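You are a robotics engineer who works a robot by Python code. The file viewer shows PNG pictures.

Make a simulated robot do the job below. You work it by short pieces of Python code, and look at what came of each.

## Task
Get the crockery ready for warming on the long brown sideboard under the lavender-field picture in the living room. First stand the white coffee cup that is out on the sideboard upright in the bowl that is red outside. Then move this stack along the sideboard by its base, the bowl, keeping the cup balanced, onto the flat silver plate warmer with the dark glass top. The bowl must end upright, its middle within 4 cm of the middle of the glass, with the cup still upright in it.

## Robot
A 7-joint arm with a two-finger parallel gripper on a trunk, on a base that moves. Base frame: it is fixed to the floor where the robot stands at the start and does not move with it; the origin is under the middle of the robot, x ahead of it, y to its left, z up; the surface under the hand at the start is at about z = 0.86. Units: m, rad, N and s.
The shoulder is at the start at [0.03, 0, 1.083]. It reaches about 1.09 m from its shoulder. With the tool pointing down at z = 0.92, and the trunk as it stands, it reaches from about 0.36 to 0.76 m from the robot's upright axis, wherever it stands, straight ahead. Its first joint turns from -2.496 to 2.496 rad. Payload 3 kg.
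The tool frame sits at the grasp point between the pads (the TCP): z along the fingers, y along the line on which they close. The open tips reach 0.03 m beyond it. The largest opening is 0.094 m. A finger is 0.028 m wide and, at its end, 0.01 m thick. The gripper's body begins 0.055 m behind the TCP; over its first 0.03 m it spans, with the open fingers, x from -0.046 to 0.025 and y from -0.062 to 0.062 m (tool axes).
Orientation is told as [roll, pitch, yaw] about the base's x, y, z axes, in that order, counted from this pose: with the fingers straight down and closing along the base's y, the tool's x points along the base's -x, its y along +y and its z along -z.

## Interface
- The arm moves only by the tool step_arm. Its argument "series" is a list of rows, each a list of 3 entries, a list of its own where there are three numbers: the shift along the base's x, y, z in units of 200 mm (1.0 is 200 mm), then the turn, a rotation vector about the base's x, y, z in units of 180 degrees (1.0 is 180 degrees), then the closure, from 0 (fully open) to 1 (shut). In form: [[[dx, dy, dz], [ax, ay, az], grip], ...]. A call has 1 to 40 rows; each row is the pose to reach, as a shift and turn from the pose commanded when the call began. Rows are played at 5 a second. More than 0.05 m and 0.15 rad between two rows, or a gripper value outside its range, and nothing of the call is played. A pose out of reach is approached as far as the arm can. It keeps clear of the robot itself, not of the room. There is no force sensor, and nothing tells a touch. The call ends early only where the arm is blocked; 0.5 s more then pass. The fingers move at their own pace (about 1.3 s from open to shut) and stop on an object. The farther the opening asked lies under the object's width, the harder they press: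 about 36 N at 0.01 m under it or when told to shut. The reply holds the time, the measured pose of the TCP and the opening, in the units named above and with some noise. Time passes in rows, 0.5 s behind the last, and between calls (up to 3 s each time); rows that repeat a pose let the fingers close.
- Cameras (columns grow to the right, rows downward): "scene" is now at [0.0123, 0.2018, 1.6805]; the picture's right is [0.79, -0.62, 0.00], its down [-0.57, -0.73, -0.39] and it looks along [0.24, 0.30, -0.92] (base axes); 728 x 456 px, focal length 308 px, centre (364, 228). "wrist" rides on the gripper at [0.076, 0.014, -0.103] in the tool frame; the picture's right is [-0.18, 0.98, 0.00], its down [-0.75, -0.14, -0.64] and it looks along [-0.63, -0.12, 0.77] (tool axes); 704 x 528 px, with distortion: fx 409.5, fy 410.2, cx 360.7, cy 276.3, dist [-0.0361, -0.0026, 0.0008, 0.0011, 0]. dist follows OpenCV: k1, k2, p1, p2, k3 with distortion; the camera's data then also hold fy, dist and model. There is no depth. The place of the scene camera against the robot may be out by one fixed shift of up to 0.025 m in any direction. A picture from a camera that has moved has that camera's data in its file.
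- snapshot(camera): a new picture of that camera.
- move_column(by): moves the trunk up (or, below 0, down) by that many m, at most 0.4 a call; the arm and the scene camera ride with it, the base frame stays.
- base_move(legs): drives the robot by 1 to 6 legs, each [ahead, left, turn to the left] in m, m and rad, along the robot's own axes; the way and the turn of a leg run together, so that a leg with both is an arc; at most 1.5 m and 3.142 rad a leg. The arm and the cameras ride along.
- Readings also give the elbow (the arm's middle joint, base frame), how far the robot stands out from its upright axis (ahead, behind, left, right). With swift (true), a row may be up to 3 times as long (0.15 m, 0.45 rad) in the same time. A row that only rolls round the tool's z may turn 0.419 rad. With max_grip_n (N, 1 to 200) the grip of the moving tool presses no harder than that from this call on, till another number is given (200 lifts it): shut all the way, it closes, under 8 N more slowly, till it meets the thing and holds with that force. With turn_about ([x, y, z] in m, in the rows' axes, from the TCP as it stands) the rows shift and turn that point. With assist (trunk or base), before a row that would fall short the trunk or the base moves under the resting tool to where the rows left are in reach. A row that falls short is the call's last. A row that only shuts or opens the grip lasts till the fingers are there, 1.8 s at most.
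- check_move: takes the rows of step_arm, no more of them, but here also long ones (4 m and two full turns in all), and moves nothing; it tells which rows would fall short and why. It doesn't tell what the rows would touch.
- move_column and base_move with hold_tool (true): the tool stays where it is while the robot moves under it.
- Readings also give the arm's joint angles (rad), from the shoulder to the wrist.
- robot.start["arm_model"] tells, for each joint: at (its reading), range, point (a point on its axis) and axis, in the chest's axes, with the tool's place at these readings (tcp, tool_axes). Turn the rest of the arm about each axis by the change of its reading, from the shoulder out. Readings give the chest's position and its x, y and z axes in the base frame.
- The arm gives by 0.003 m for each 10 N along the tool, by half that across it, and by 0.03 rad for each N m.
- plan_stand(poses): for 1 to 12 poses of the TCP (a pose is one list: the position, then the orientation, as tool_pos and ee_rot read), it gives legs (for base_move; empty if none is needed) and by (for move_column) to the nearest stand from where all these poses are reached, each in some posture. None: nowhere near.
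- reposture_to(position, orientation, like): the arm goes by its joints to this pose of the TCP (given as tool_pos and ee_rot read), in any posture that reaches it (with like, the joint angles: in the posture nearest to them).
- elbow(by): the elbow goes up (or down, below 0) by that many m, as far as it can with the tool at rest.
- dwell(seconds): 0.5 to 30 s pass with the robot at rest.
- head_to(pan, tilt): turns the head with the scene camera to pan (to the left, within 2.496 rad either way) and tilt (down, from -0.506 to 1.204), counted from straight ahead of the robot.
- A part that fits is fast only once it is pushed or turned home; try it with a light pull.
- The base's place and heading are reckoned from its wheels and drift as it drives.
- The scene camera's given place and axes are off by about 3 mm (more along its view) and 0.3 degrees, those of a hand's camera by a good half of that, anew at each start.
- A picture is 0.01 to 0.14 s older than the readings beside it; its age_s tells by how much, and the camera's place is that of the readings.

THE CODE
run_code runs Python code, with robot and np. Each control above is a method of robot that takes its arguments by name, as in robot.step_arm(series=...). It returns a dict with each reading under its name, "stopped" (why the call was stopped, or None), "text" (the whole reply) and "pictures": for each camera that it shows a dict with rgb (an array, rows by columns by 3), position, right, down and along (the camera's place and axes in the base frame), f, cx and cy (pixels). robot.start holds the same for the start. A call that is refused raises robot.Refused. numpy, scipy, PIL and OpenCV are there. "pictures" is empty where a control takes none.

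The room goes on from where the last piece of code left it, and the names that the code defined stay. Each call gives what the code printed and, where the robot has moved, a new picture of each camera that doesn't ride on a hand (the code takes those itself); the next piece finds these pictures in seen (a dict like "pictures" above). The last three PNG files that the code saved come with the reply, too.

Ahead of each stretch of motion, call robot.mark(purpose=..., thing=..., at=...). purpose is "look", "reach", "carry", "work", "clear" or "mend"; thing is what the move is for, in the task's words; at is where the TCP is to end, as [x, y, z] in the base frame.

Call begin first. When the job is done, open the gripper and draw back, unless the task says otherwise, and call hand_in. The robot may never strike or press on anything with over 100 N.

Request:
begin()

```text
The code runs in /workdir/runs/start0.
time_s: 0.0
tool_pos: [-0.0184, 0.6546, 1.132]
ee_rot: [-0.003, 0.001, -0.003]
grip_width: 0.0938
joint angles: [-1.215, 0.344, -0.288, 0.119, 0.283, 0.518, 1.723]
elbow: [0.0138, 0.4305, 1.426]
trunk travel left (down, up): [-0.175, 0.215]
robot x, y, heading: [0.0044, 0.0032, -0.002]
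stands out: [0.278, 0.278, 0.717, 0.25]
chest position: [0.0008, 0.0056, 1.1673]
chest axes: [[1.0, 0.0, -0.0002], [0.0, 1.0, -0.0049], [0.0002, 0.0049, 1.0]]
head pan, tilt: [0.908, 1.168]
at 0 s; pictures: scene
```

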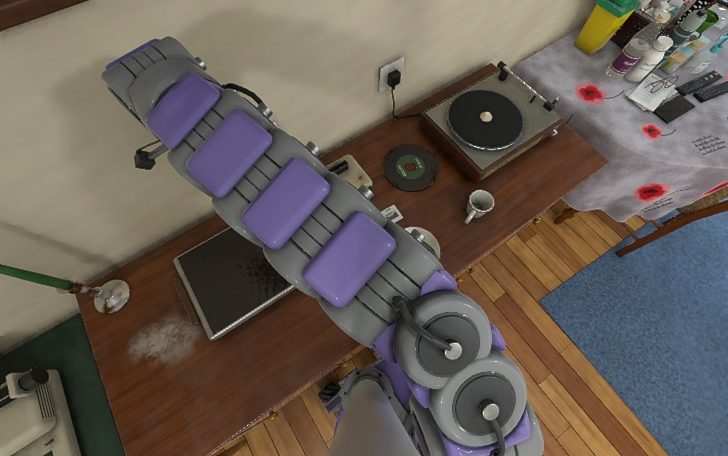

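```python
from PIL import Image
import cv2
print({k:(v if k!='pictures' else None) for k,v in robot.start.items()})
def save(p,name,scale=1,crop=None):
    im=Image.fromarray(p['rgb'])
    if crop: im=im.crop(crop)
    if scale!=1: im=im.resize((int(im.width*scale),int(im.height*scale)),Image.LANCZOS)
    im.save(name)
def meta(p): return {k:v for k,v in p.items() if k!='rgb'}
w0=robot.snapshot(camera='wrist')['pictures']['wrist']
s0=robot.snapshot(camera='scene')['pictures']['scene']
print(meta(w0),meta(s0))
save(w0,'w0.png',1.5);save(s0,'s0.png',2)
```

```text
{'stopped': None, 'text': 'time_s: 0.0\ntool_pos: [-0.0184, 0.6546, 1.132]\nee_rot: [-0.003, 0.001, -0.003]\ngrip_width: 0.0938\njoint angles: [-1.215, 0.344, -0.288, 0.119, 0.283, 0.518, 1.723]\nelbow: [0.0138, 0.4305, 1.426]\ntrunk travel left (down, up): [-0.175, 0.215]\nrobot x, y, heading: [0.0044, 0.0032, -0.002]\nstands out: [0.278, 0.278, 0.717, 0.25]\nchest position: [0.0008, 0.0056, 1.1673]\nchest axes: [[1.0, 0.0, -0.0002], [0.0, 1.0, -0.0049], [0.0002, 0.0049, 1.0]]\nhead pan, tilt: [0.908, 1.168]', 'time_s': 0.0, 'tool_pos': [-0.0184, 0.6546, 1.132], 'ee_rot': [-0.003, 0.001, -0.003], 'grip_width': 0.0938, 'joint angles': [-1.215, 0.344, -0.288, 0.119, 0.283, 0.518, 1.723], 'elbow': [0.0138, 0.4305, 1.426], 'trunk travel left (down, up)': [-0.175, 0.215], 'robot x, y, heading': [0.0044, 0.0032, -0.002], 'stands out': [0.278, 0.278, 0.717, 0.25], 'chest position': [0.0008, 0.0056, 1.1673], 'chest axes': [[1.0, 0.0, -0.0002], [0.0, 1.0, -0.0049], [0.0002, 0.0049, 1.0]], 'head pan, tilt': [0.908, 1.168], 'pictures': None, 'arm_model': {'at': [-1.2151, 0.34453, -0.2878, 0.11851, 0.28187, 0.51906, 1.72229], 'range': [[-2.46091, 2.46091], [-0.41888, 0.64577], [-0.62832, 0.62832], [-0.29671, 0.64577], [-2.86234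, 2.86234], [-0.68068, 0.68068], [-3.00197, 3.00197]], 'point': [[0.0298, -0.0053, -0.0841], [0.0529, 0.056, 0.118], [0.0747, 0.1699, 0.1869], [0.0142, 0.4227, 0.2613], [0.004, 0.4901, 0.2609], [-0.0189, 0.6426, 0.1676], [-0.0189, 0.6432, 0.1076]], 'axis': [[0.0002, 0.0049, -1.0], [-2.8122, 1.0448, 0.0046], [0.3568, 0.9679, -1.7135], [-3.7966, -0.5796, -1.118], [-0.1494, 0.9888, -0.0053], [-2.9663, -0.4482, -0.004], [0.0001, 0.0085, -1.0]], 'slides': [False, False, False, False, False, False, False], 'tcp': [-0.0189, 0.6443, -0.0274], 'tool_axes': [[-1.0, 0.0015, 0.0], [0.0015, 1.0, 0.0085], [0.0001, 0.0085, -1.0]]}}
{'position': array([-0.0939,  0.6692,  1.2355]), 'right': array([ 0.1872,  0.9823, -0.0011]), 'down': array([ 0.7525, -0.1426,  0.6429]), 'along': array([ 0.6314, -0.1212, -0.766 ]), 'f': 409.5, 'cx': 360.7, 'cy': 276.3, 'fy': 410.2, 'dist': array([-0.0361, -0.0026,  0.0008,  0.0011,  0.    ]), 'model': 'radial', 'age_s': 0.051} {'position': array([0.0123, 0.2018, 1.6805]), 'right': array([ 0.7875, -0.6163,  0.0028]), 'down': array([-0.5669, -0.7261, -0.3891]), 'along': array([ 0.2419,  0.3048, -0.9212]), 'f': 308.5, 'cx': 364.0, 'cy': 228.0, 'age_s': 0.047}
at 0 s; pictures: w0.png, s0.png
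```

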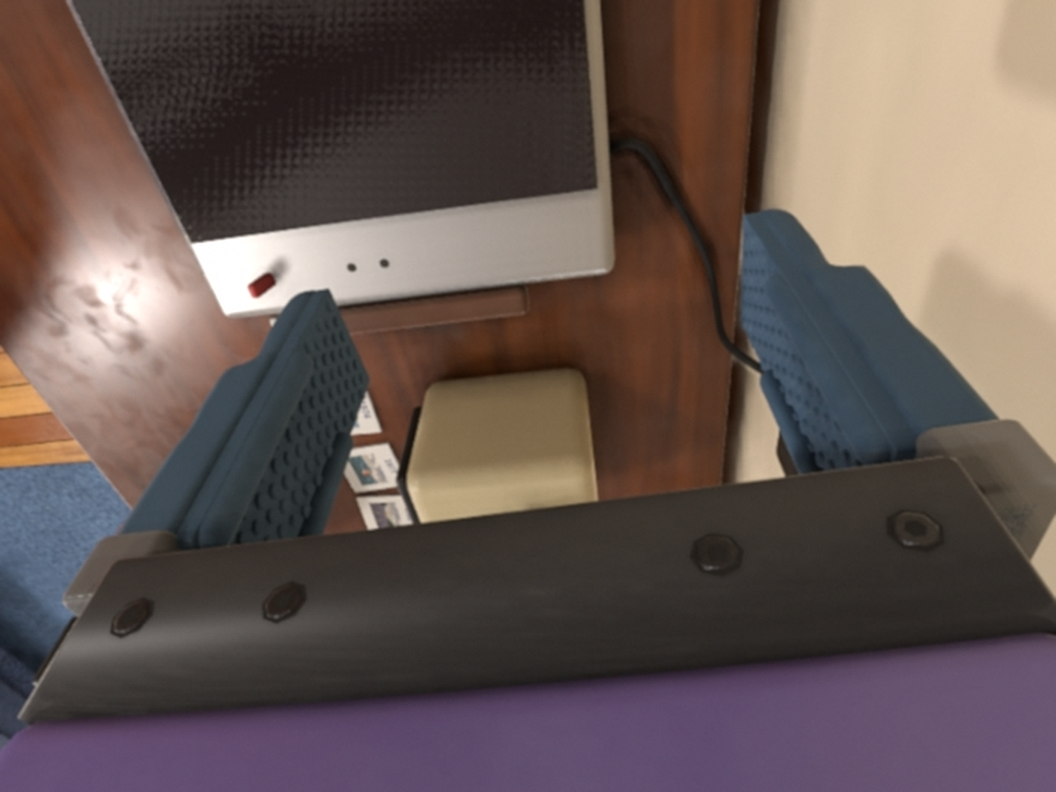

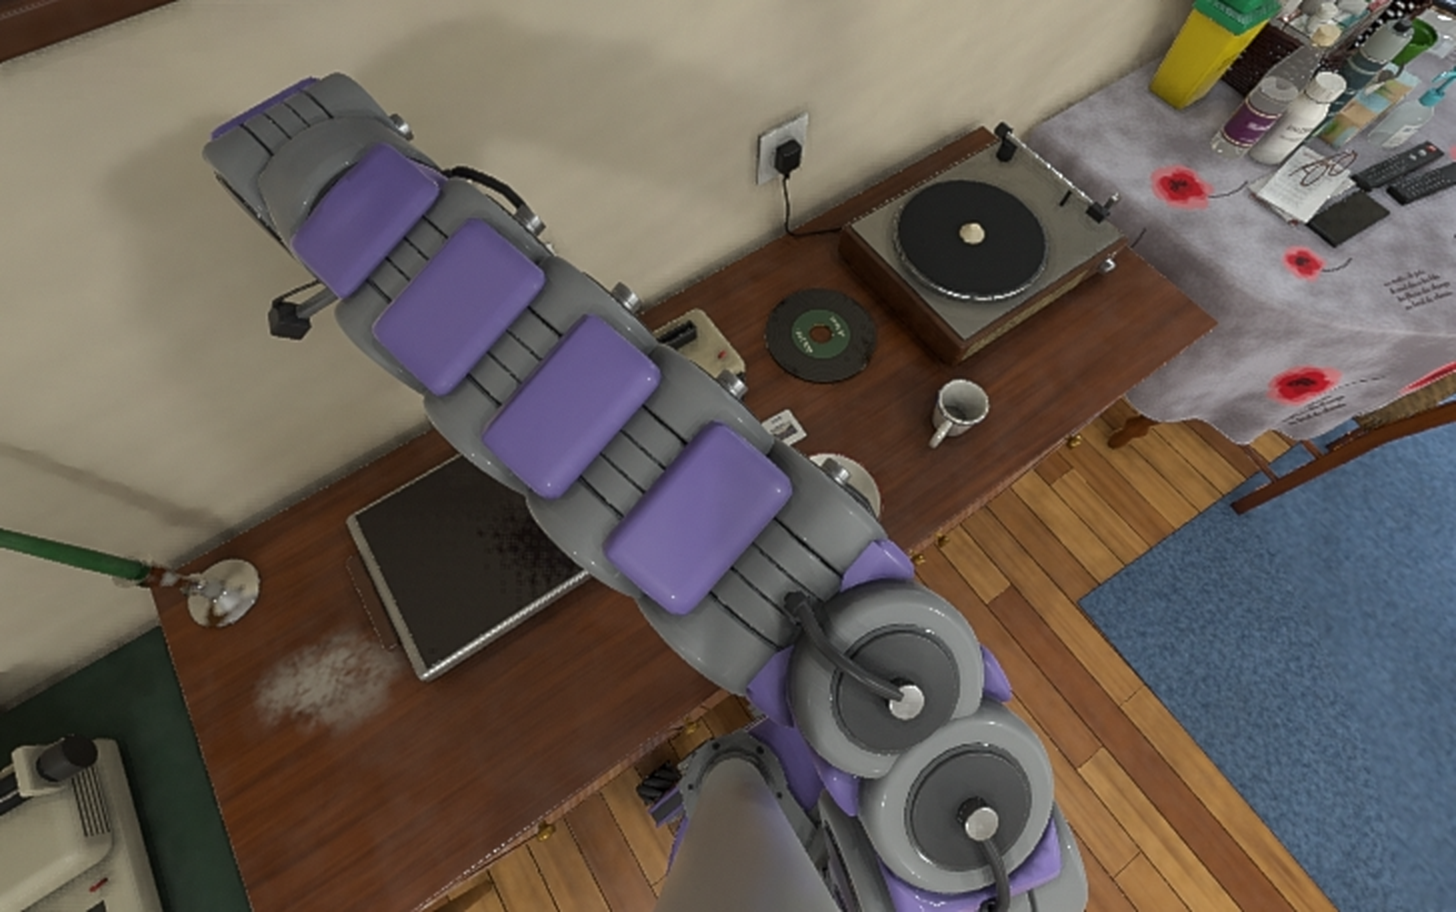

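```python
def ray(p,u,v):
    if 'dist' in p:
        K=np.array([[p['f'],0,p['cx']],[0,p['fy'],p['cy']],[0,0,1]])
        x,y=cv2.undistortPoints(np.array([[[u,v]]],float),K,np.array(p['dist']))[0,0]
    else:
        x,y=(u-p['cx'])/p['f'],(v-p['cy'])/p['f']
    d=np.array(p['along'])+x*np.array(p['right'])+y*np.array(p['down'])
    return d/np.linalg.norm(d)
def hit(p,u,v,z):
    d=ray(p,u,v);o=np.array(p['position']);return o+d*(z-o[2])/d[2]
def proj(p,P):
    P=np.atleast_2d(np.array(P,float))-np.array(p['position'])
    X=np.c_[P@p['right'],P@p['down'],P@p['along']]
    if 'dist' in p:
        K=np.array([[p['f'],0,p['cx']],[0,p['fy'],p['cy']],[0,0,1]])
        return cv2.projectPoints(X,np.zeros(3),np.zeros(3),K,np.array(p['dist']))[0][:,0]
    return np.c_[p['cx']+p['f']*X[:,0]/X[:,2],p['cy']+p['f']*X[:,1]/X[:,2]]
np.set_printoptions(precision=4,suppress=True)
for n,(u,v,z) in dict(cuprim=(481,201,.90),bowl=(420,245,.87),sbcorner=(608,162,.82),sbcorner2=(76,290,.82),front=(250,420,.82),w1=(175,258,.86),w2=(213,338,.86),rec=(410,167,.82),tt=(480,181,.88)).items():
    print(n,hit(s0,u,v,z))
for n,(u,v,z) in dict(a=(192/1.5,243/1.5,.86),b=(597/1.5,188/1.5,.86),c=(226/1.5,315/1.5,.86),d=(612/1.5,270/1.5,.86)).items(): print(n,hit(w0,u,v,z))
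save(s0,'s0c.png',6,(370,130,540,290))
```

```text
cuprim [0.5322 0.3204 0.9   ]
bowl [0.3165 0.3334 0.87  ]
sbcorner [1.0275 0.1737 0.82  ]
sbcorner2 [-0.5091  0.8323  0.82  ]
front [-0.2847  0.2614  0.82  ]
w1 [-0.2402  0.7243  0.86  ]
w2 [-0.255   0.4705  0.86  ]
rec [0.493  0.5653 0.82  ]
tt [0.5929 0.3726 0.88  ]
a [0.0287 0.412  0.86  ]
b [0.0444 0.6772 0.86  ]
c [0.0832 0.4069 0.86  ]
d [0.1009 0.6799 0.86  ]
at 0 s; pictures: s0c.png
```

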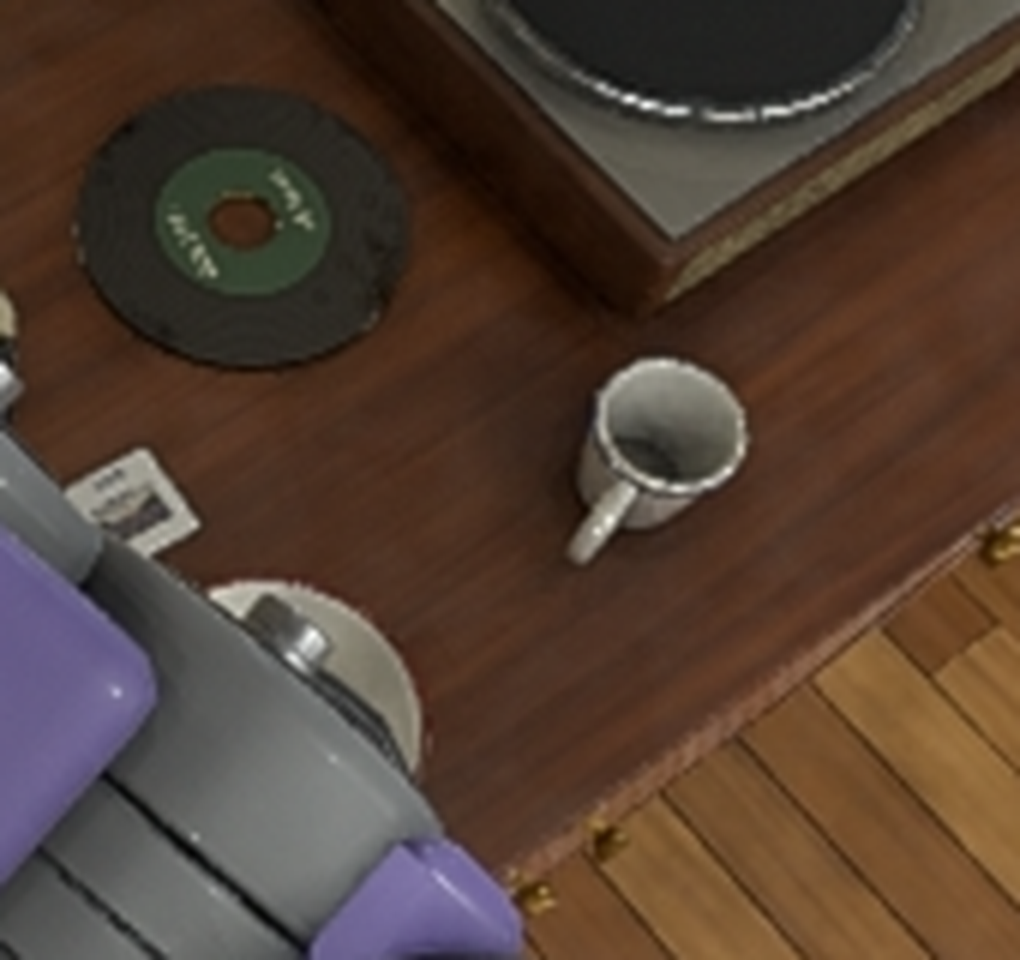

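```python
from scipy.spatial.transform import Rotation as Rot, Slerp
R0=Rot.from_matrix(np.diag([-1.,1,-1]))
def RPY(r,p,y): return Rot.from_euler('xyz',[r,p,y])
cmd={'p':np.array(robot.start['tool_pos']),'R':RPY(*robot.start['ee_rot']),'g':0.0}
def rows_from(poses):
    out=[]
    for p,R,g in poses:
        out.append([list((np.array(p)-cmd['p'])/0.2),list((R*cmd['R'].inv()).as_rotvec()/np.pi),float(g)])
    return out
def line(p1,R1=None,g1=None,n=None,step=0.03,astep=0.09,start=None):
    p0,Ra,g0=start if start else (cmd['p'],cmd['R'],cmd['g'])
    R1=Ra if R1 is None else R1; g1=g0 if g1 is None else g1
    p1=np.array(p1,float); rv=(R1*Ra.inv()).as_rotvec()
    if n is None: n=max(2,int(np.ceil(max(np.linalg.norm(p1-p0)/step,np.linalg.norm(rv)/astep))))
    o=[]
    for i in range(1,n+1):
        t=i/n; s=0.5*t+0.5*(3*t*t-2*t**3)
        o.append((p0+(p1-p0)*s,Rot.from_rotvec(rv*s)*Ra,g0+(g1-g0)*s))
    return o
last={}
def play(poses,**kw):
    global last
    r=robot.step_arm(series=rows_from(poses),**kw)
    last=r
    if r['stopped'] is None:
        cmd['p'],cmd['R'],cmd['g']=np.array(poses[-1][0]),poses[-1][1],poses[-1][2]
    print(r['text'])
    return r
def chk(poses): 
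    r=robot.check_move(series=rows_from(poses)); print(r['text']); return r
def c2(u,v): return 370+u/6-.5,130+v/6-.5
a=hit(s0,*c2(670,425),.90); b=hit(s0,*c2(580,555),.875); b2=hit(s0,*c2(628,490),.89)
print(a,b,b2,np.degrees(np.arctan2(*(b-a)[1::-1])))
P=line([0.22,0.42,1.11],RPY(0,0,0.1),n=3)
P+=line([0.53,0.32,1.0],RPY(0,0,0.2),n=3,start=P[-1])
P+=line([0.53,0.32,0.88],n=2,start=P[-1])
P+=line([0.53,0.32,1.0],n=2,start=P[-1])
P+=line([0.31,0.33,1.0],n=2,start=P[-1])
P+=line([0.31,0.33,0.88],n=2,start=P[-1])
chk(P)
```

```text
[0.5341 0.3216 0.9   ] [0.4657 0.3031 0.875 ] [0.4995 0.3111 0.89  ] -164.91468951596943
would fall short: row 2, 3, 4, 5, 6, 7, 8, 9, 10, 11, 12, 13, 14 (row 2: the arm would meet the robot's body; short by 0.112 m and 0.035 rad; another posture of the arm reaches the last pose; with assist the robot looks for a place from which the rows are in reach)
at 0 s; pictures: scene
```

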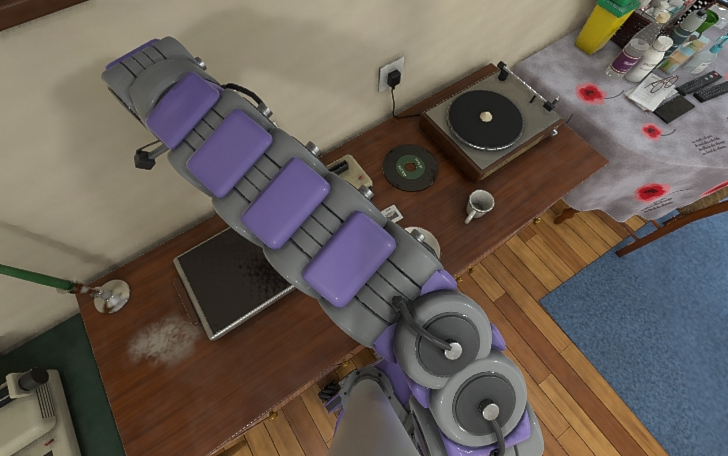

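```python
def path(wps,ns=None):
    P=[];st=None
    for i,w in enumerate(wps):
        P+=line(w[0],w[1] if len(w)>1 else None,w[2] if len(w)>2 else None,n=(ns[i] if ns else 3),start=st); st=P[-1]
    return P
for wp in [[([0.22,0.58,1.1],),([0.42,0.45,1.08],),([0.53,0.32,1.0],RPY(0,0,.25)),([0.53,0.32,0.88],)],
           [([0.22,0.58,1.1],),([0.42,0.45,1.08],),([0.53,0.32,1.0],RPY(0,0,.25)),([0.53,0.32,0.88],),([0.53,0.32,1.0],),([0.31,0.33,1.0],),([0.31,0.33,0.88],)],
           [([0.22,0.52,1.08],),([0.42,0.40,1.05],),([0.53,0.32,1.0],RPY(0,0,.25)),([0.53,0.32,0.88],),([0.53,0.32,.96],),([0.31,0.33,.96],),([0.31,0.33,0.88],)],
           [([0.22,0.45,1.03],),([0.42,0.36,1.03],)],
          ]:
    chk(path(wp))
print(robot.plan_stand(poses=[[0.53,0.32,0.88,0,0,.25],[0.53,0.32,1.0,0,0,.25],[0.31,0.33,1.0,0,0,.25],[0.31,0.33,.86,0,0,.25],[-0.1,0.57,.92,0,0,.25]])['text'])
```

```text
every row is in reach
every row is in reach
every row is in reach
would fall short: row 2, 3, 4, 5, 6 (row 2: the arm would meet the robot's body; short by 0.079 m and 0.0 rad; another posture of the arm reaches the last pose; with assist the robot looks for a place from which the rows are in reach)
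legs: []
by: 0.0
at 0 s; pictures: scene
```

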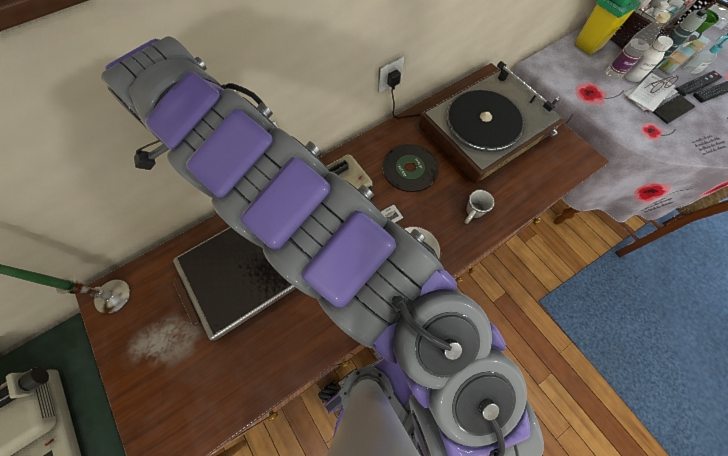

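```python
P=line([0.25,0.51,1.09],RPY(0,0,0.0),step=0.032)
r=chk(P)
if 'every row' in r['text']:
    robot.mark(purpose='reach',thing='white coffee cup',at=[0.53,0.32,0.88])
    play(P)
    w1=robot.snapshot(camera='wrist')['pictures']['wrist']
    s1=robot.snapshot(camera='scene')['pictures']['scene']
    save(w1,'w1.png',1.5);save(s1,'s1.png',2)
```

```text
every row is in reach
time_s: 3.2
tool_pos: [0.2492, 0.5078, 1.0933]
ee_rot: [-0.003, 0.001, -0.003]
grip_width: 0.0938
joint angles: [-0.993, 0.234, -0.162, 0.351, 0.288, 0.342, 1.056]
elbow: [0.1612, 0.3465, 1.4762]
joints allow a turn about the tool's z of: [1.92, -3.84]
trunk travel left (down, up): [-0.175, 0.215]
robot x, y, heading: [0.0044, 0.0032, -0.002]
stands out: [0.314, 0.278, 0.575, 0.25]
chest position: [0.0008, 0.0039, 1.1671]
chest axes: [[1.0, 0.0, -0.001], [0.0, 1.0, -0.0037], [0.001, 0.0037, 1.0]]
head pan, tilt: [0.908, 1.168]
at 3 s; pictures: scene, w1.png, s1.png
```

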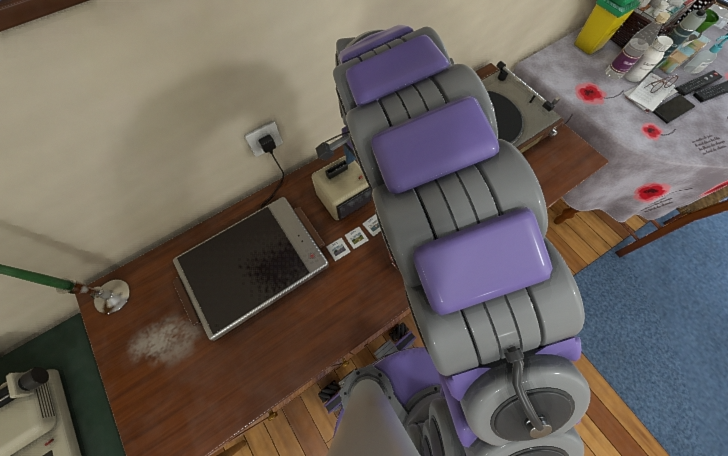

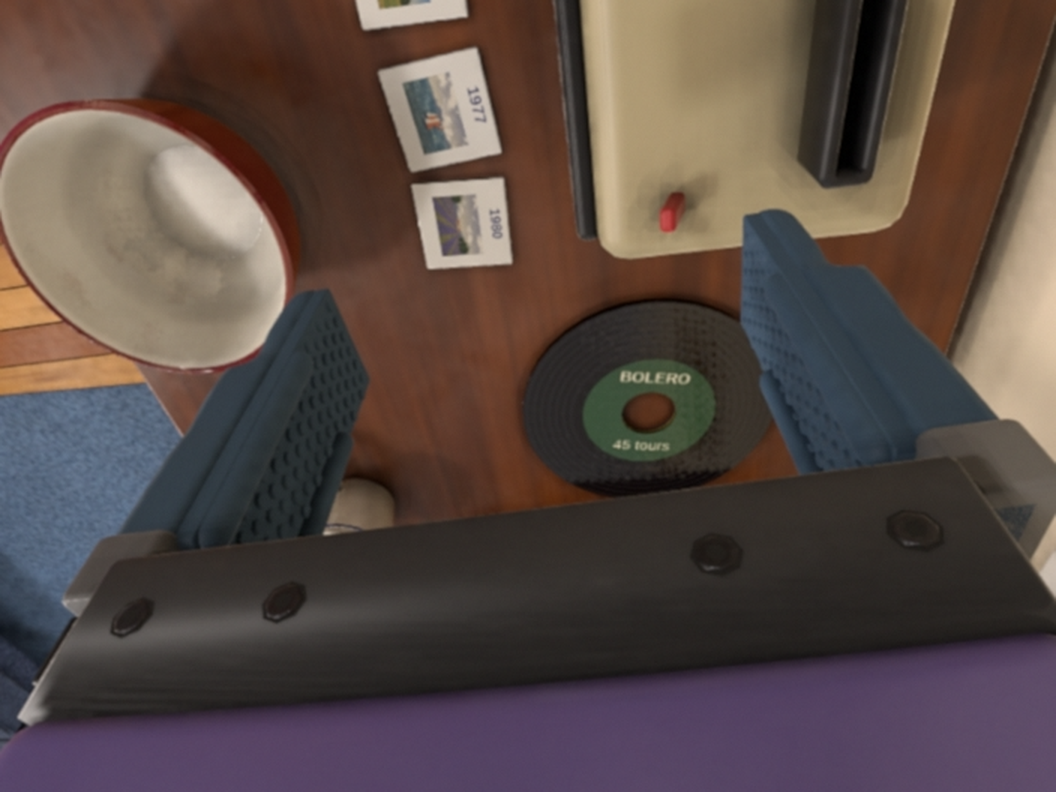

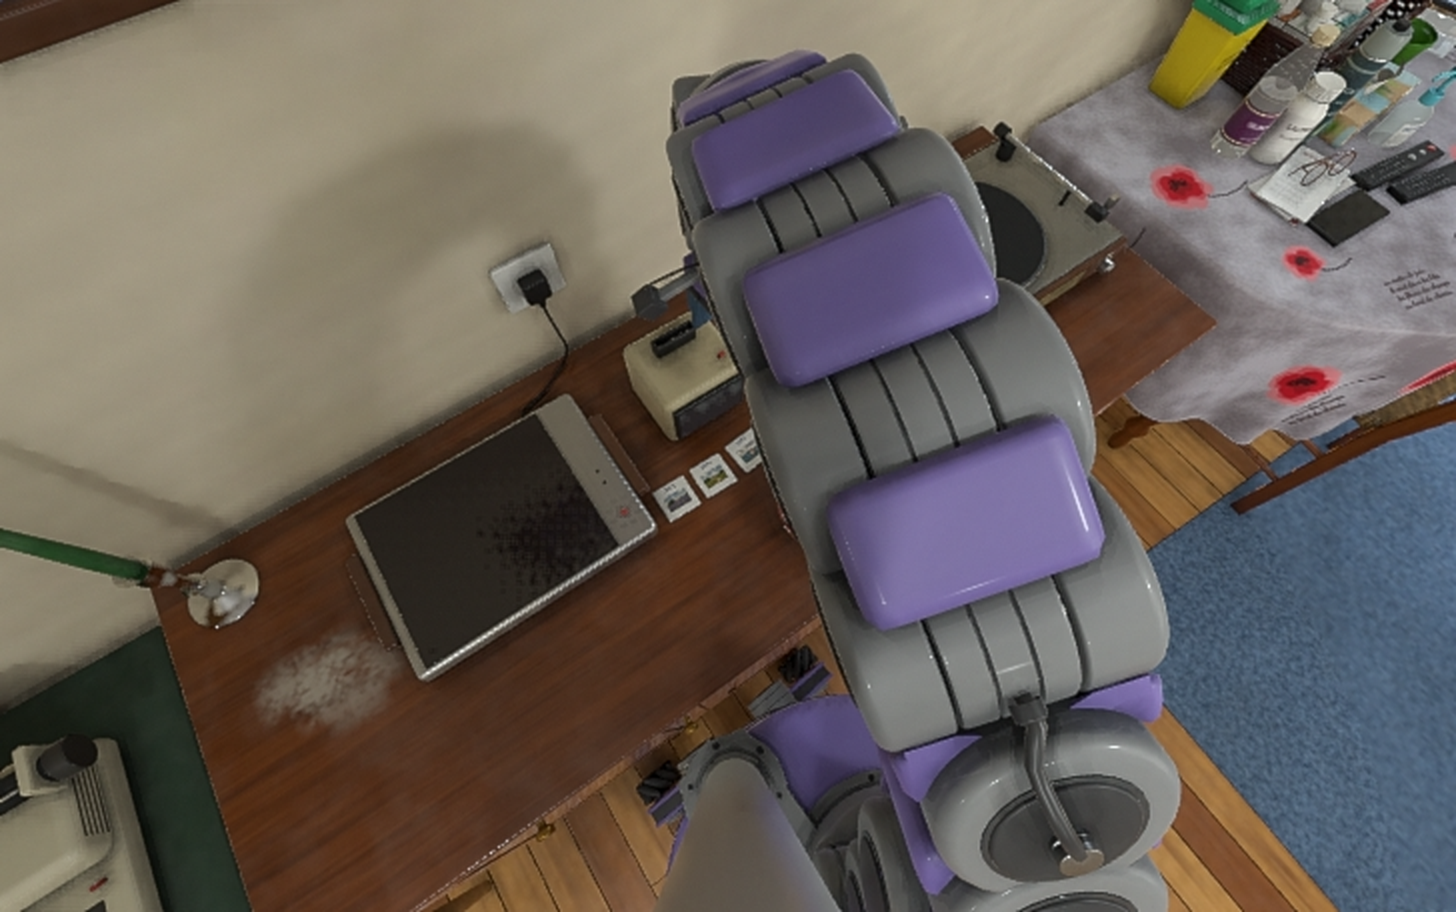

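```python
save(w0,'a.png',8,(210,250,300,360))
save(w1,'b.png',4,(0,0,360,260))
save(s1,'c.png',5,(160,180,390,350))
print(meta(w1),meta(s1))
```

```text
{'position': array([0.1741, 0.5211, 1.1958]), 'right': array([ 0.1875,  0.9822, -0.0017]), 'down': array([ 0.7543, -0.1429,  0.6408]), 'along': array([ 0.6292, -0.1214, -0.7677]), 'f': 409.5, 'cx': 360.7, 'cy': 276.3, 'fy': 410.2, 'dist': array([-0.0361, -0.0026,  0.0008,  0.0011,  0.    ]), 'model': 'radial', 'age_s': 0.025} {'position': array([0.0138, 0.1999, 1.6807]), 'right': array([ 0.7875, -0.6164,  0.0015]), 'down': array([-0.5672, -0.7257, -0.3895]), 'along': array([ 0.2411,  0.3058, -0.921 ]), 'f': 308.5, 'cx': 364.0, 'cy': 228.0, 'age_s': 0.054}
at 3 s; pictures: a.png, b.png, c.png
```

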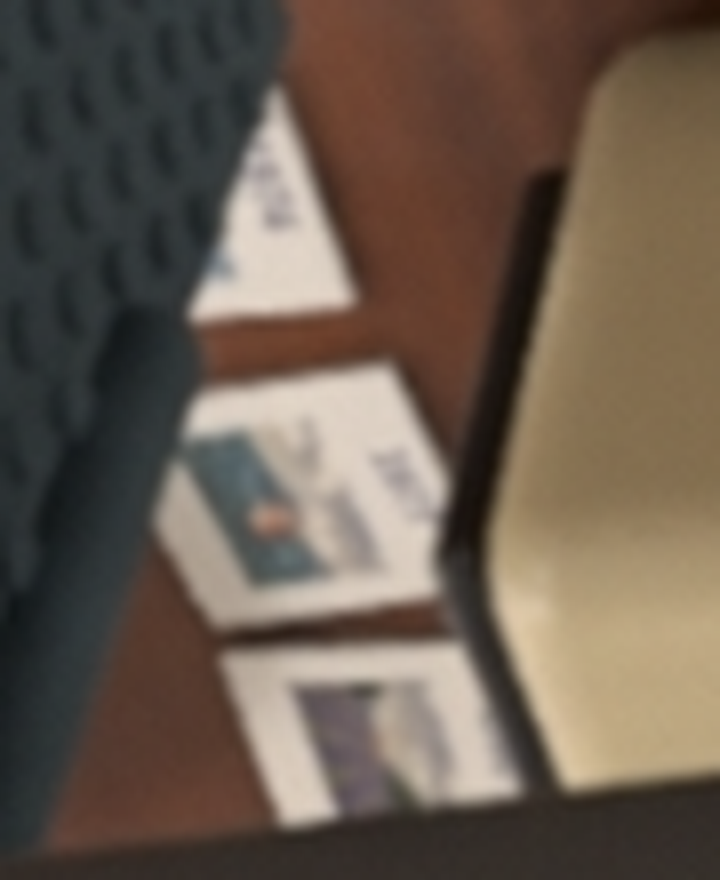

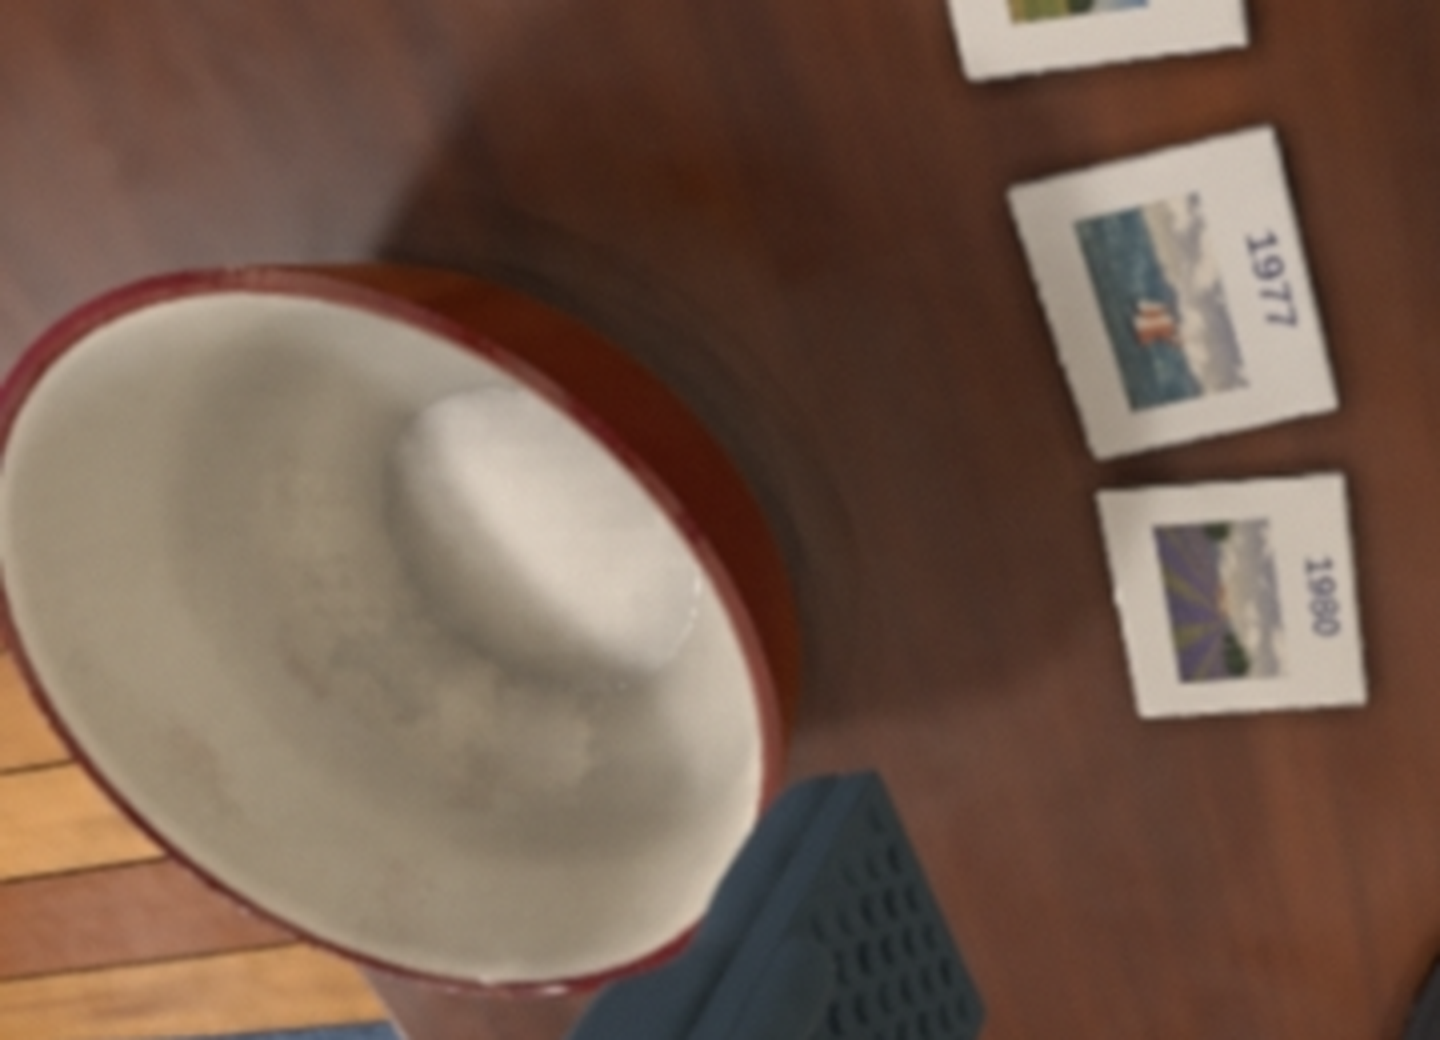

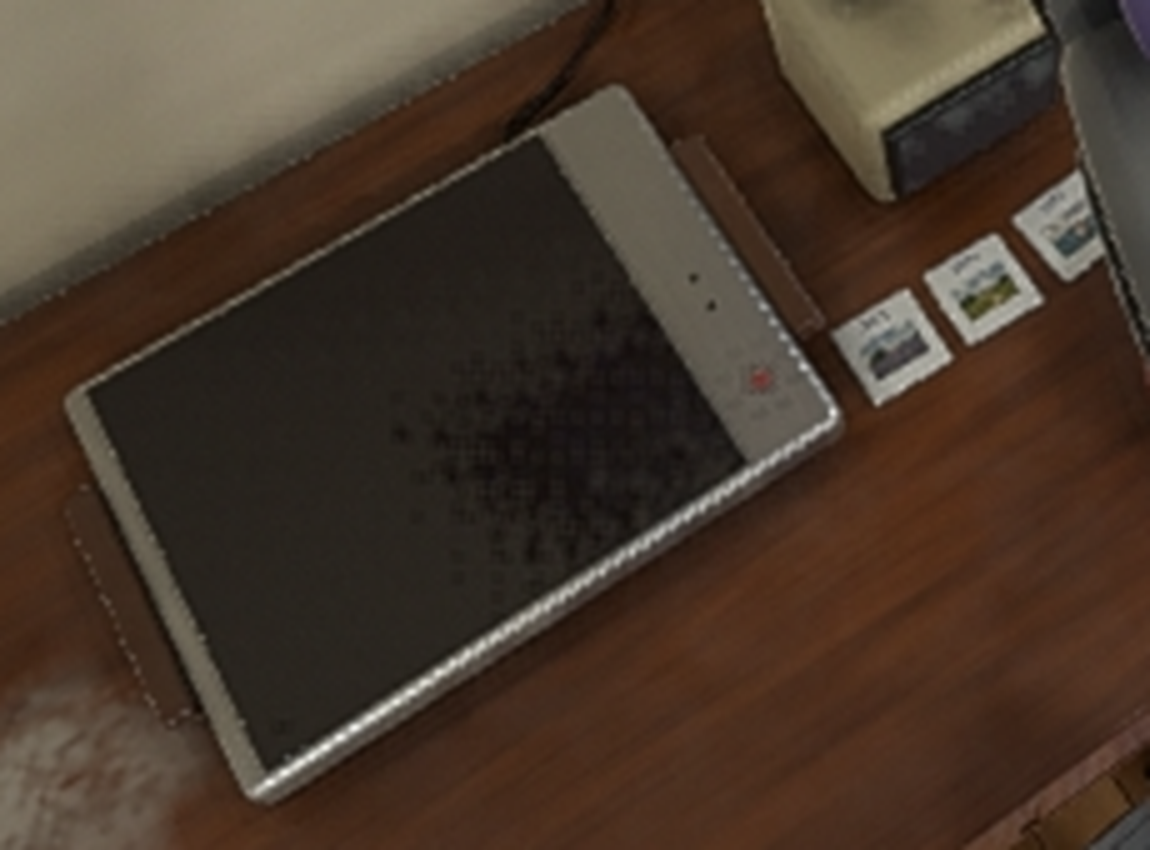

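```python
def tri(obs):
    A=np.zeros((3,3));b=np.zeros(3)
    for p,(u,v) in obs:
        d=ray(p,u,v);M=np.eye(3)-np.outer(d,d);A+=M;b+=M@np.array(p['position'])
    X=np.linalg.solve(A,b)
    return X,[np.linalg.norm(np.cross(X-np.array(p['position']),ray(p,*uv))) for p,uv in obs]
def cr(x0,y0,s): return lambda u,v:(x0+u/s-.5,y0+v/s-.5)
A_=cr(210,250,8);B_=cr(0,0,4);C_=cr(160,180,5)
for a,b in [((360,303),(1250,45)),((392,360),(1273,124)),((220,633),(1098,462)),((218,652),(1095,490))]:
    print(tri([(w0,A_(*a)),(w1,B_(*b))]))
print('scene vs wrist')
for b,c in [((1250,45),(1003,232)),((970,82),(1046,297)),((1008,188),(1063,283)),((1273,124),(1012,220))]:
    print(tri([(s1,C_(*c)),(w1,B_(*b))]))
# glass
for a,c in [((192,243),(745,460)),((597,188),(540,136)),((351,267),(711,305)),((385,263),(693,278))]:
    print('glass',tri([(w0,(a[0]/1.5-.5,a[1]/1.5-.5)),(s1,C_(*c))]))
```

```text
(array([0.2044, 0.4806, 0.8651]), [np.float64(0.00024347770562779987), np.float64(0.00024347770562785175)])
(array([0.217 , 0.4813, 0.8646]), [np.float64(5.2508375091181896e-05), np.float64(5.2508375091248933e-05)])
(array([0.2674, 0.4331, 0.8673]), [np.float64(0.0003465710934579247), np.float64(0.0003465710934579375)])
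(array([0.2729, 0.4304, 0.8662]), [np.float64(0.0002467330992961021), np.float64(0.0002467330992963091)])
scene vs wrist
(array([0.2106, 0.4796, 0.8811]), [np.float64(0.008112556420645105), np.float64(0.008112556420645105)])
(array([0.2057, 0.433 , 0.8821]), [np.float64(0.007306343290222108), np.float64(0.007306343290222034)])
(array([0.2209, 0.4338, 0.879 ]), [np.float64(0.005401317485237923), np.float64(0.005401317485237914)])
(array([0.2209, 0.4814, 0.881 ]), [np.float64(0.006197959962539579), np.float64(0.0061979599625395215)])
glass (array([0.0211, 0.4462, 0.9075]), [np.float64(0.008503551242927546), np.float64(0.008503551242927588)])
glass (array([0.0382, 0.6792, 0.8923]), [np.float64(0.006531584517089448), np.float64(0.006531584517089472)])
glass (array([0.0554, 0.5291, 0.9022]), [np.float64(0.008218906839285216), np.float64(0.008218906839285172)])
glass (array([0.0571, 0.5491, 0.9002]), [np.float64(0.007626880190827389), np.float64(0.007626880190827486)])
at 3 s; pictures: none, as the robot has not moved
```

```python
from scipy.optimize import least_squares
ZT=0.863
S0=cr(370,130,6); W15=cr(0,0,1.5)
pairs=[(hit(w1,*B_(1250,45),.864),s1,C_(1003,232)),(hit(w1,*B_(970,82),.864),s1,C_(1046,297)),(hit(w1,*B_(1008,188),.864),s1,C_(1063,283)),(hit(w1,*B_(1273,124),.864),s1,C_(1012,220)),
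       (hit(w1,*W15(649,411),.864),s0,S0(243,220)),(hit(w1,*B_(1368,705),.864),s0,S0(148,449)),(hit(w1,*B_(1140,718),.864),s0,S0(201,524))]
for X,s,uv in pairs: print(X,hit(s,*uv,.864),X-hit(s,*uv,.864))
def sh(s,d): q=dict(s);q['position']=np.array(s['position'])+d;return q
f=least_squares(lambda d:np.concatenate([proj(sh(s,d),X)[0]-uv for X,s,uv in pairs]+[d/0.02*0.5]),np.zeros(3));dS=f.x;print(dS,f.fun)
rim=[(60,325),(130,283),(220,268),(330,276),(440,315),(560,388),(660,485),(740,595),(781,720),(775,790),(660,965),(560,994),(450,990),(330,955),(220,890),(120,810),(45,715),(5,620),(3,390)]
for z in [0.92,0.93,0.94,0.95]:
    Q=np.array([hit(w1,*B_(*q),z)[:2] for q in rim])
    f=least_squares(lambda c:np.linalg.norm(Q-c[:2],axis=1)-c[2],[.3,.33,.07]);print(z,f.x,np.std(f.fun))
    rs=[(210,591),(260,580),(330,592),(385,635),(415,690),(425,750)]
    Q2=np.array([hit(sh(s0,dS),*S0(*q),z)[:2] for q in rs]);print('   scene resid',np.linalg.norm(Q2-f.x[:2],axis=1)-f.x[2])
bot=[(400,440),(450,395),(388,500),(430,590),(520,660),(620,685),(680,650),(700,590)]
for z in [.868,.872,.876]:
    Q=np.array([hit(w1,*B_(*q),z)[:2] for q in bot])
    f=least_squares(lambda c:np.linalg.norm(Q-c[:2],axis=1)-c[2],[.3,.33,.03]);print('bot',z,f.x,np.std(f.fun))
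for z in [.93,.94,.95]:
    print('cup',z,[hit(sh(s0,dS),*S0(*q),z)[:2] for q in [(670,425),(595,412),(747,440)]])
print(hit(sh(s0,dS),*S0(640,490),.863))
```

```text
[0.2044 0.4802 0.864 ] [0.2228 0.4832 0.864 ] [-0.0184 -0.0029  0.    ]
[0.2001 0.4304 0.864 ] [0.2174 0.4365 0.864 ] [-0.0173 -0.006   0.    ]
[0.2176 0.4312 0.864 ] [0.2303 0.4372 0.864 ] [-0.0127 -0.006   0.    ]
[0.217  0.4811 0.864 ] [0.2315 0.4859 0.864 ] [-0.0145 -0.0048  0.    ]
[0.4562 0.543  0.864 ] [0.4705 0.5491 0.864 ] [-0.0143 -0.006   0.    ]
[0.3301 0.4736 0.864 ] [0.3444 0.4769 0.864 ] [-0.0143 -0.0033  0.    ]
[0.3236 0.4234 0.864 ] [0.3382 0.4298 0.864 ] [-0.0147 -0.0064  0.    ]
[-0.0177 -0.0075  0.0074] [-1.1349  0.0176 -0.2641  0.4836  0.9325 -0.4254  0.2961 -0.2504  0.1807
  0.4662 -0.2539 -0.4661  0.2299  0.22   -0.4416 -0.1884  0.1856]
0.92 [0.2643 0.3065 0.0708] 0.0005040725670071163
   scene resid [ 0.0059  0.005   0.0023 -0.0041 -0.01   -0.0124]
0.93 [0.261  0.3143 0.0682] 0.00048579582418597475
   scene resid [-0.0015 -0.0012 -0.0011 -0.0035 -0.0052 -0.0041]
0.94 [0.2578 0.3221 0.0657] 0.00046751908136481935
   scene resid [-0.0089 -0.0071 -0.0034 -0.0014  0.0007  0.0048]
0.95 [0.2545 0.3298 0.0631] 0.00044924233854368314
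   scene resid [-0.0161 -0.0123 -0.0045  0.002   0.0077  0.0142]
bot 0.868 [0.2598 0.3167 0.0312] 0.0006980471839279063
bot 0.872 [0.2587 0.3192 0.0309] 0.0006895292195114517
bot 0.876 [0.2577 0.3217 0.0305] 0.0006810112550949917
cup 0.93 [array([0.5013, 0.3106]), array([0.4789, 0.3367]), array([0.5236, 0.2833])]
cup 0.94 [array([0.4947, 0.309 ]), array([0.4725, 0.3349]), array([0.5167, 0.2821])]
cup 0.95 [array([0.488 , 0.3075]), array([0.4661, 0.333 ]), array([0.5097, 0.2809])]
[0.5077 0.3047 0.863 ]
at 3 s; pictures: none, as the robot has not moved
```

```python
P=line([0.41,0.37,1.06],RPY(0,0,0.1),step=0.03)
r=chk(P+line([0.497,0.31,0.99],RPY(0,0,.27),start=P[-1]))
if 'every row' in r['text']:
    play(P)
    w2=robot.snapshot(camera='wrist')['pictures']['wrist']
    s2=robot.snapshot(camera='scene')['pictures']['scene']
    save(w2,'w2.png',1.5);save(s2,'s2.png',2)
```

```text
every row is in reach
time_s: 5.1
tool_pos: [0.409, 0.3674, 1.063]
ee_rot: [0.005, 0.003, 0.101]
grip_width: 0.0938
joint angles: [-0.735, 0.232, -0.033, 0.398, 0.079, 0.284, 0.627]
elbow: [0.2978, 0.2614, 1.4691]
joints allow a turn about the tool's z of: [2.618, -3.84]
trunk travel left (down, up): [-0.175, 0.215]
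robot x, y, heading: [0.0044, 0.0032, -0.002]
stands out: [0.477, 0.278, 0.434, 0.25]
chest position: [0.0018, 0.0034, 1.1676]
chest axes: [[1.0, 0.0001, -0.0018], [-0.0001, 1.0, -0.0029], [0.0018, 0.0029, 1.0]]
head pan, tilt: [0.906, 1.168]
at 5 s; pictures: scene, w2.png, s2.png
```

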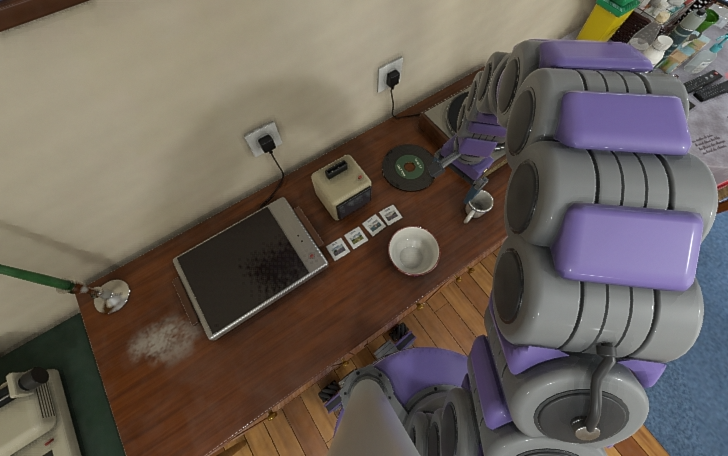

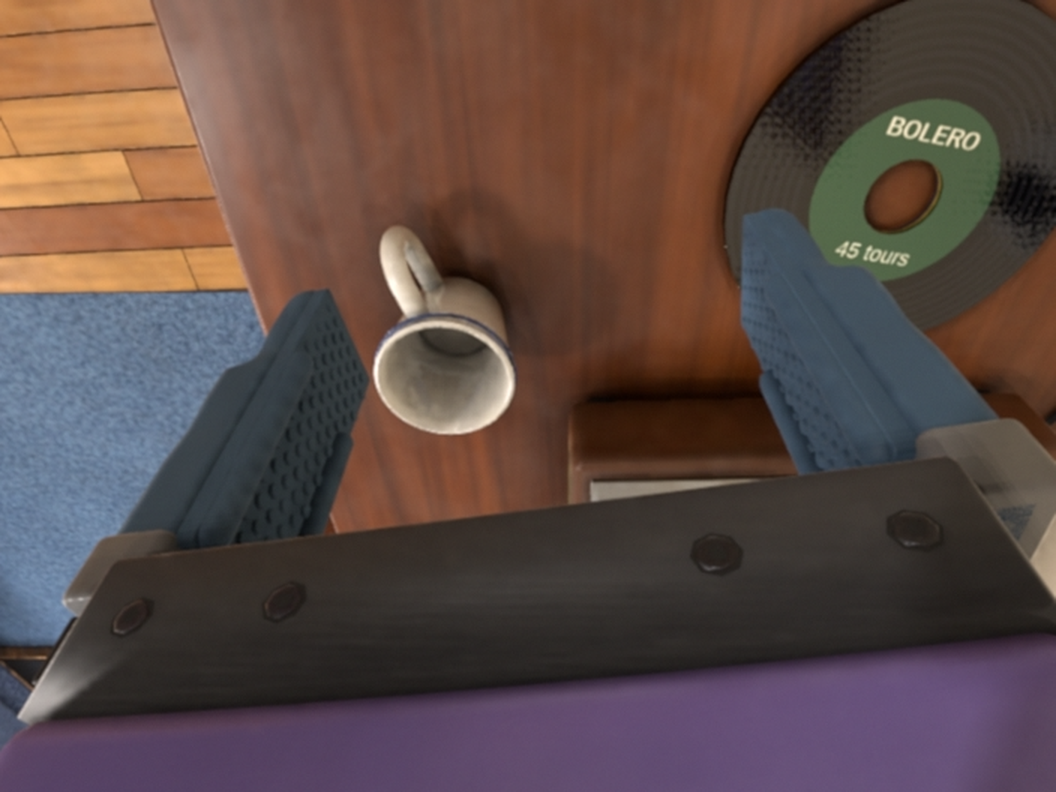

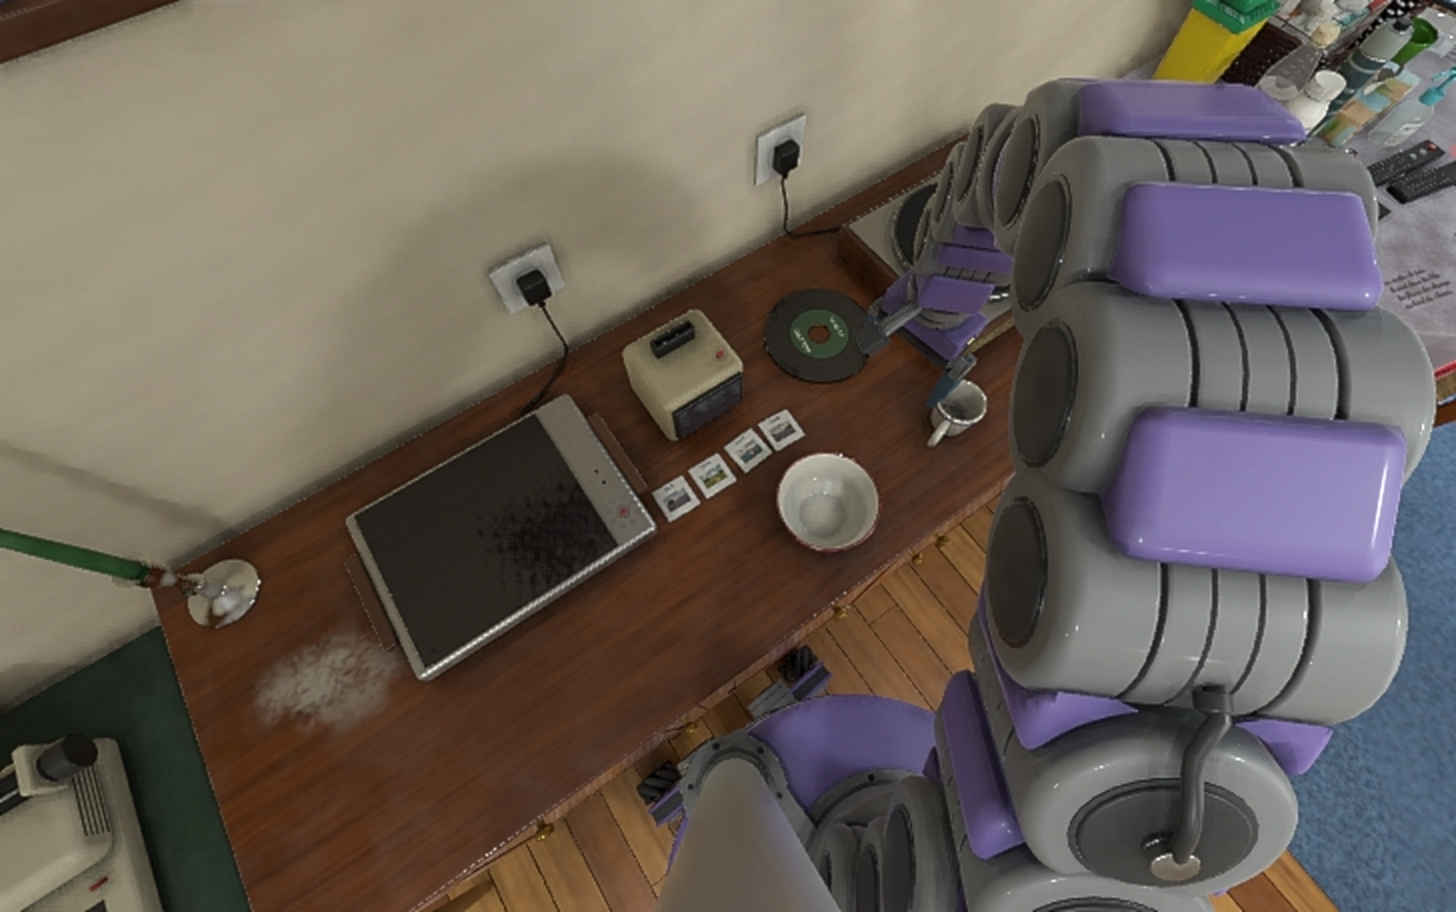

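```python
save(w2,'a.png',7,(230,135,370,305))
save(s2,'b.png',12,(375,215,455,290))
save(w1,'c.png',10,(195,300,285,370))
print(tri([(w1,W15(649,411)),(w2,W15(903,196))]))
```

```text
(array([0.4533, 0.5432, 0.8684]), [np.float64(0.0007571776317578756), np.float64(0.0007571776317579703)])
at 5 s; pictures: a.png, b.png, c.png
```

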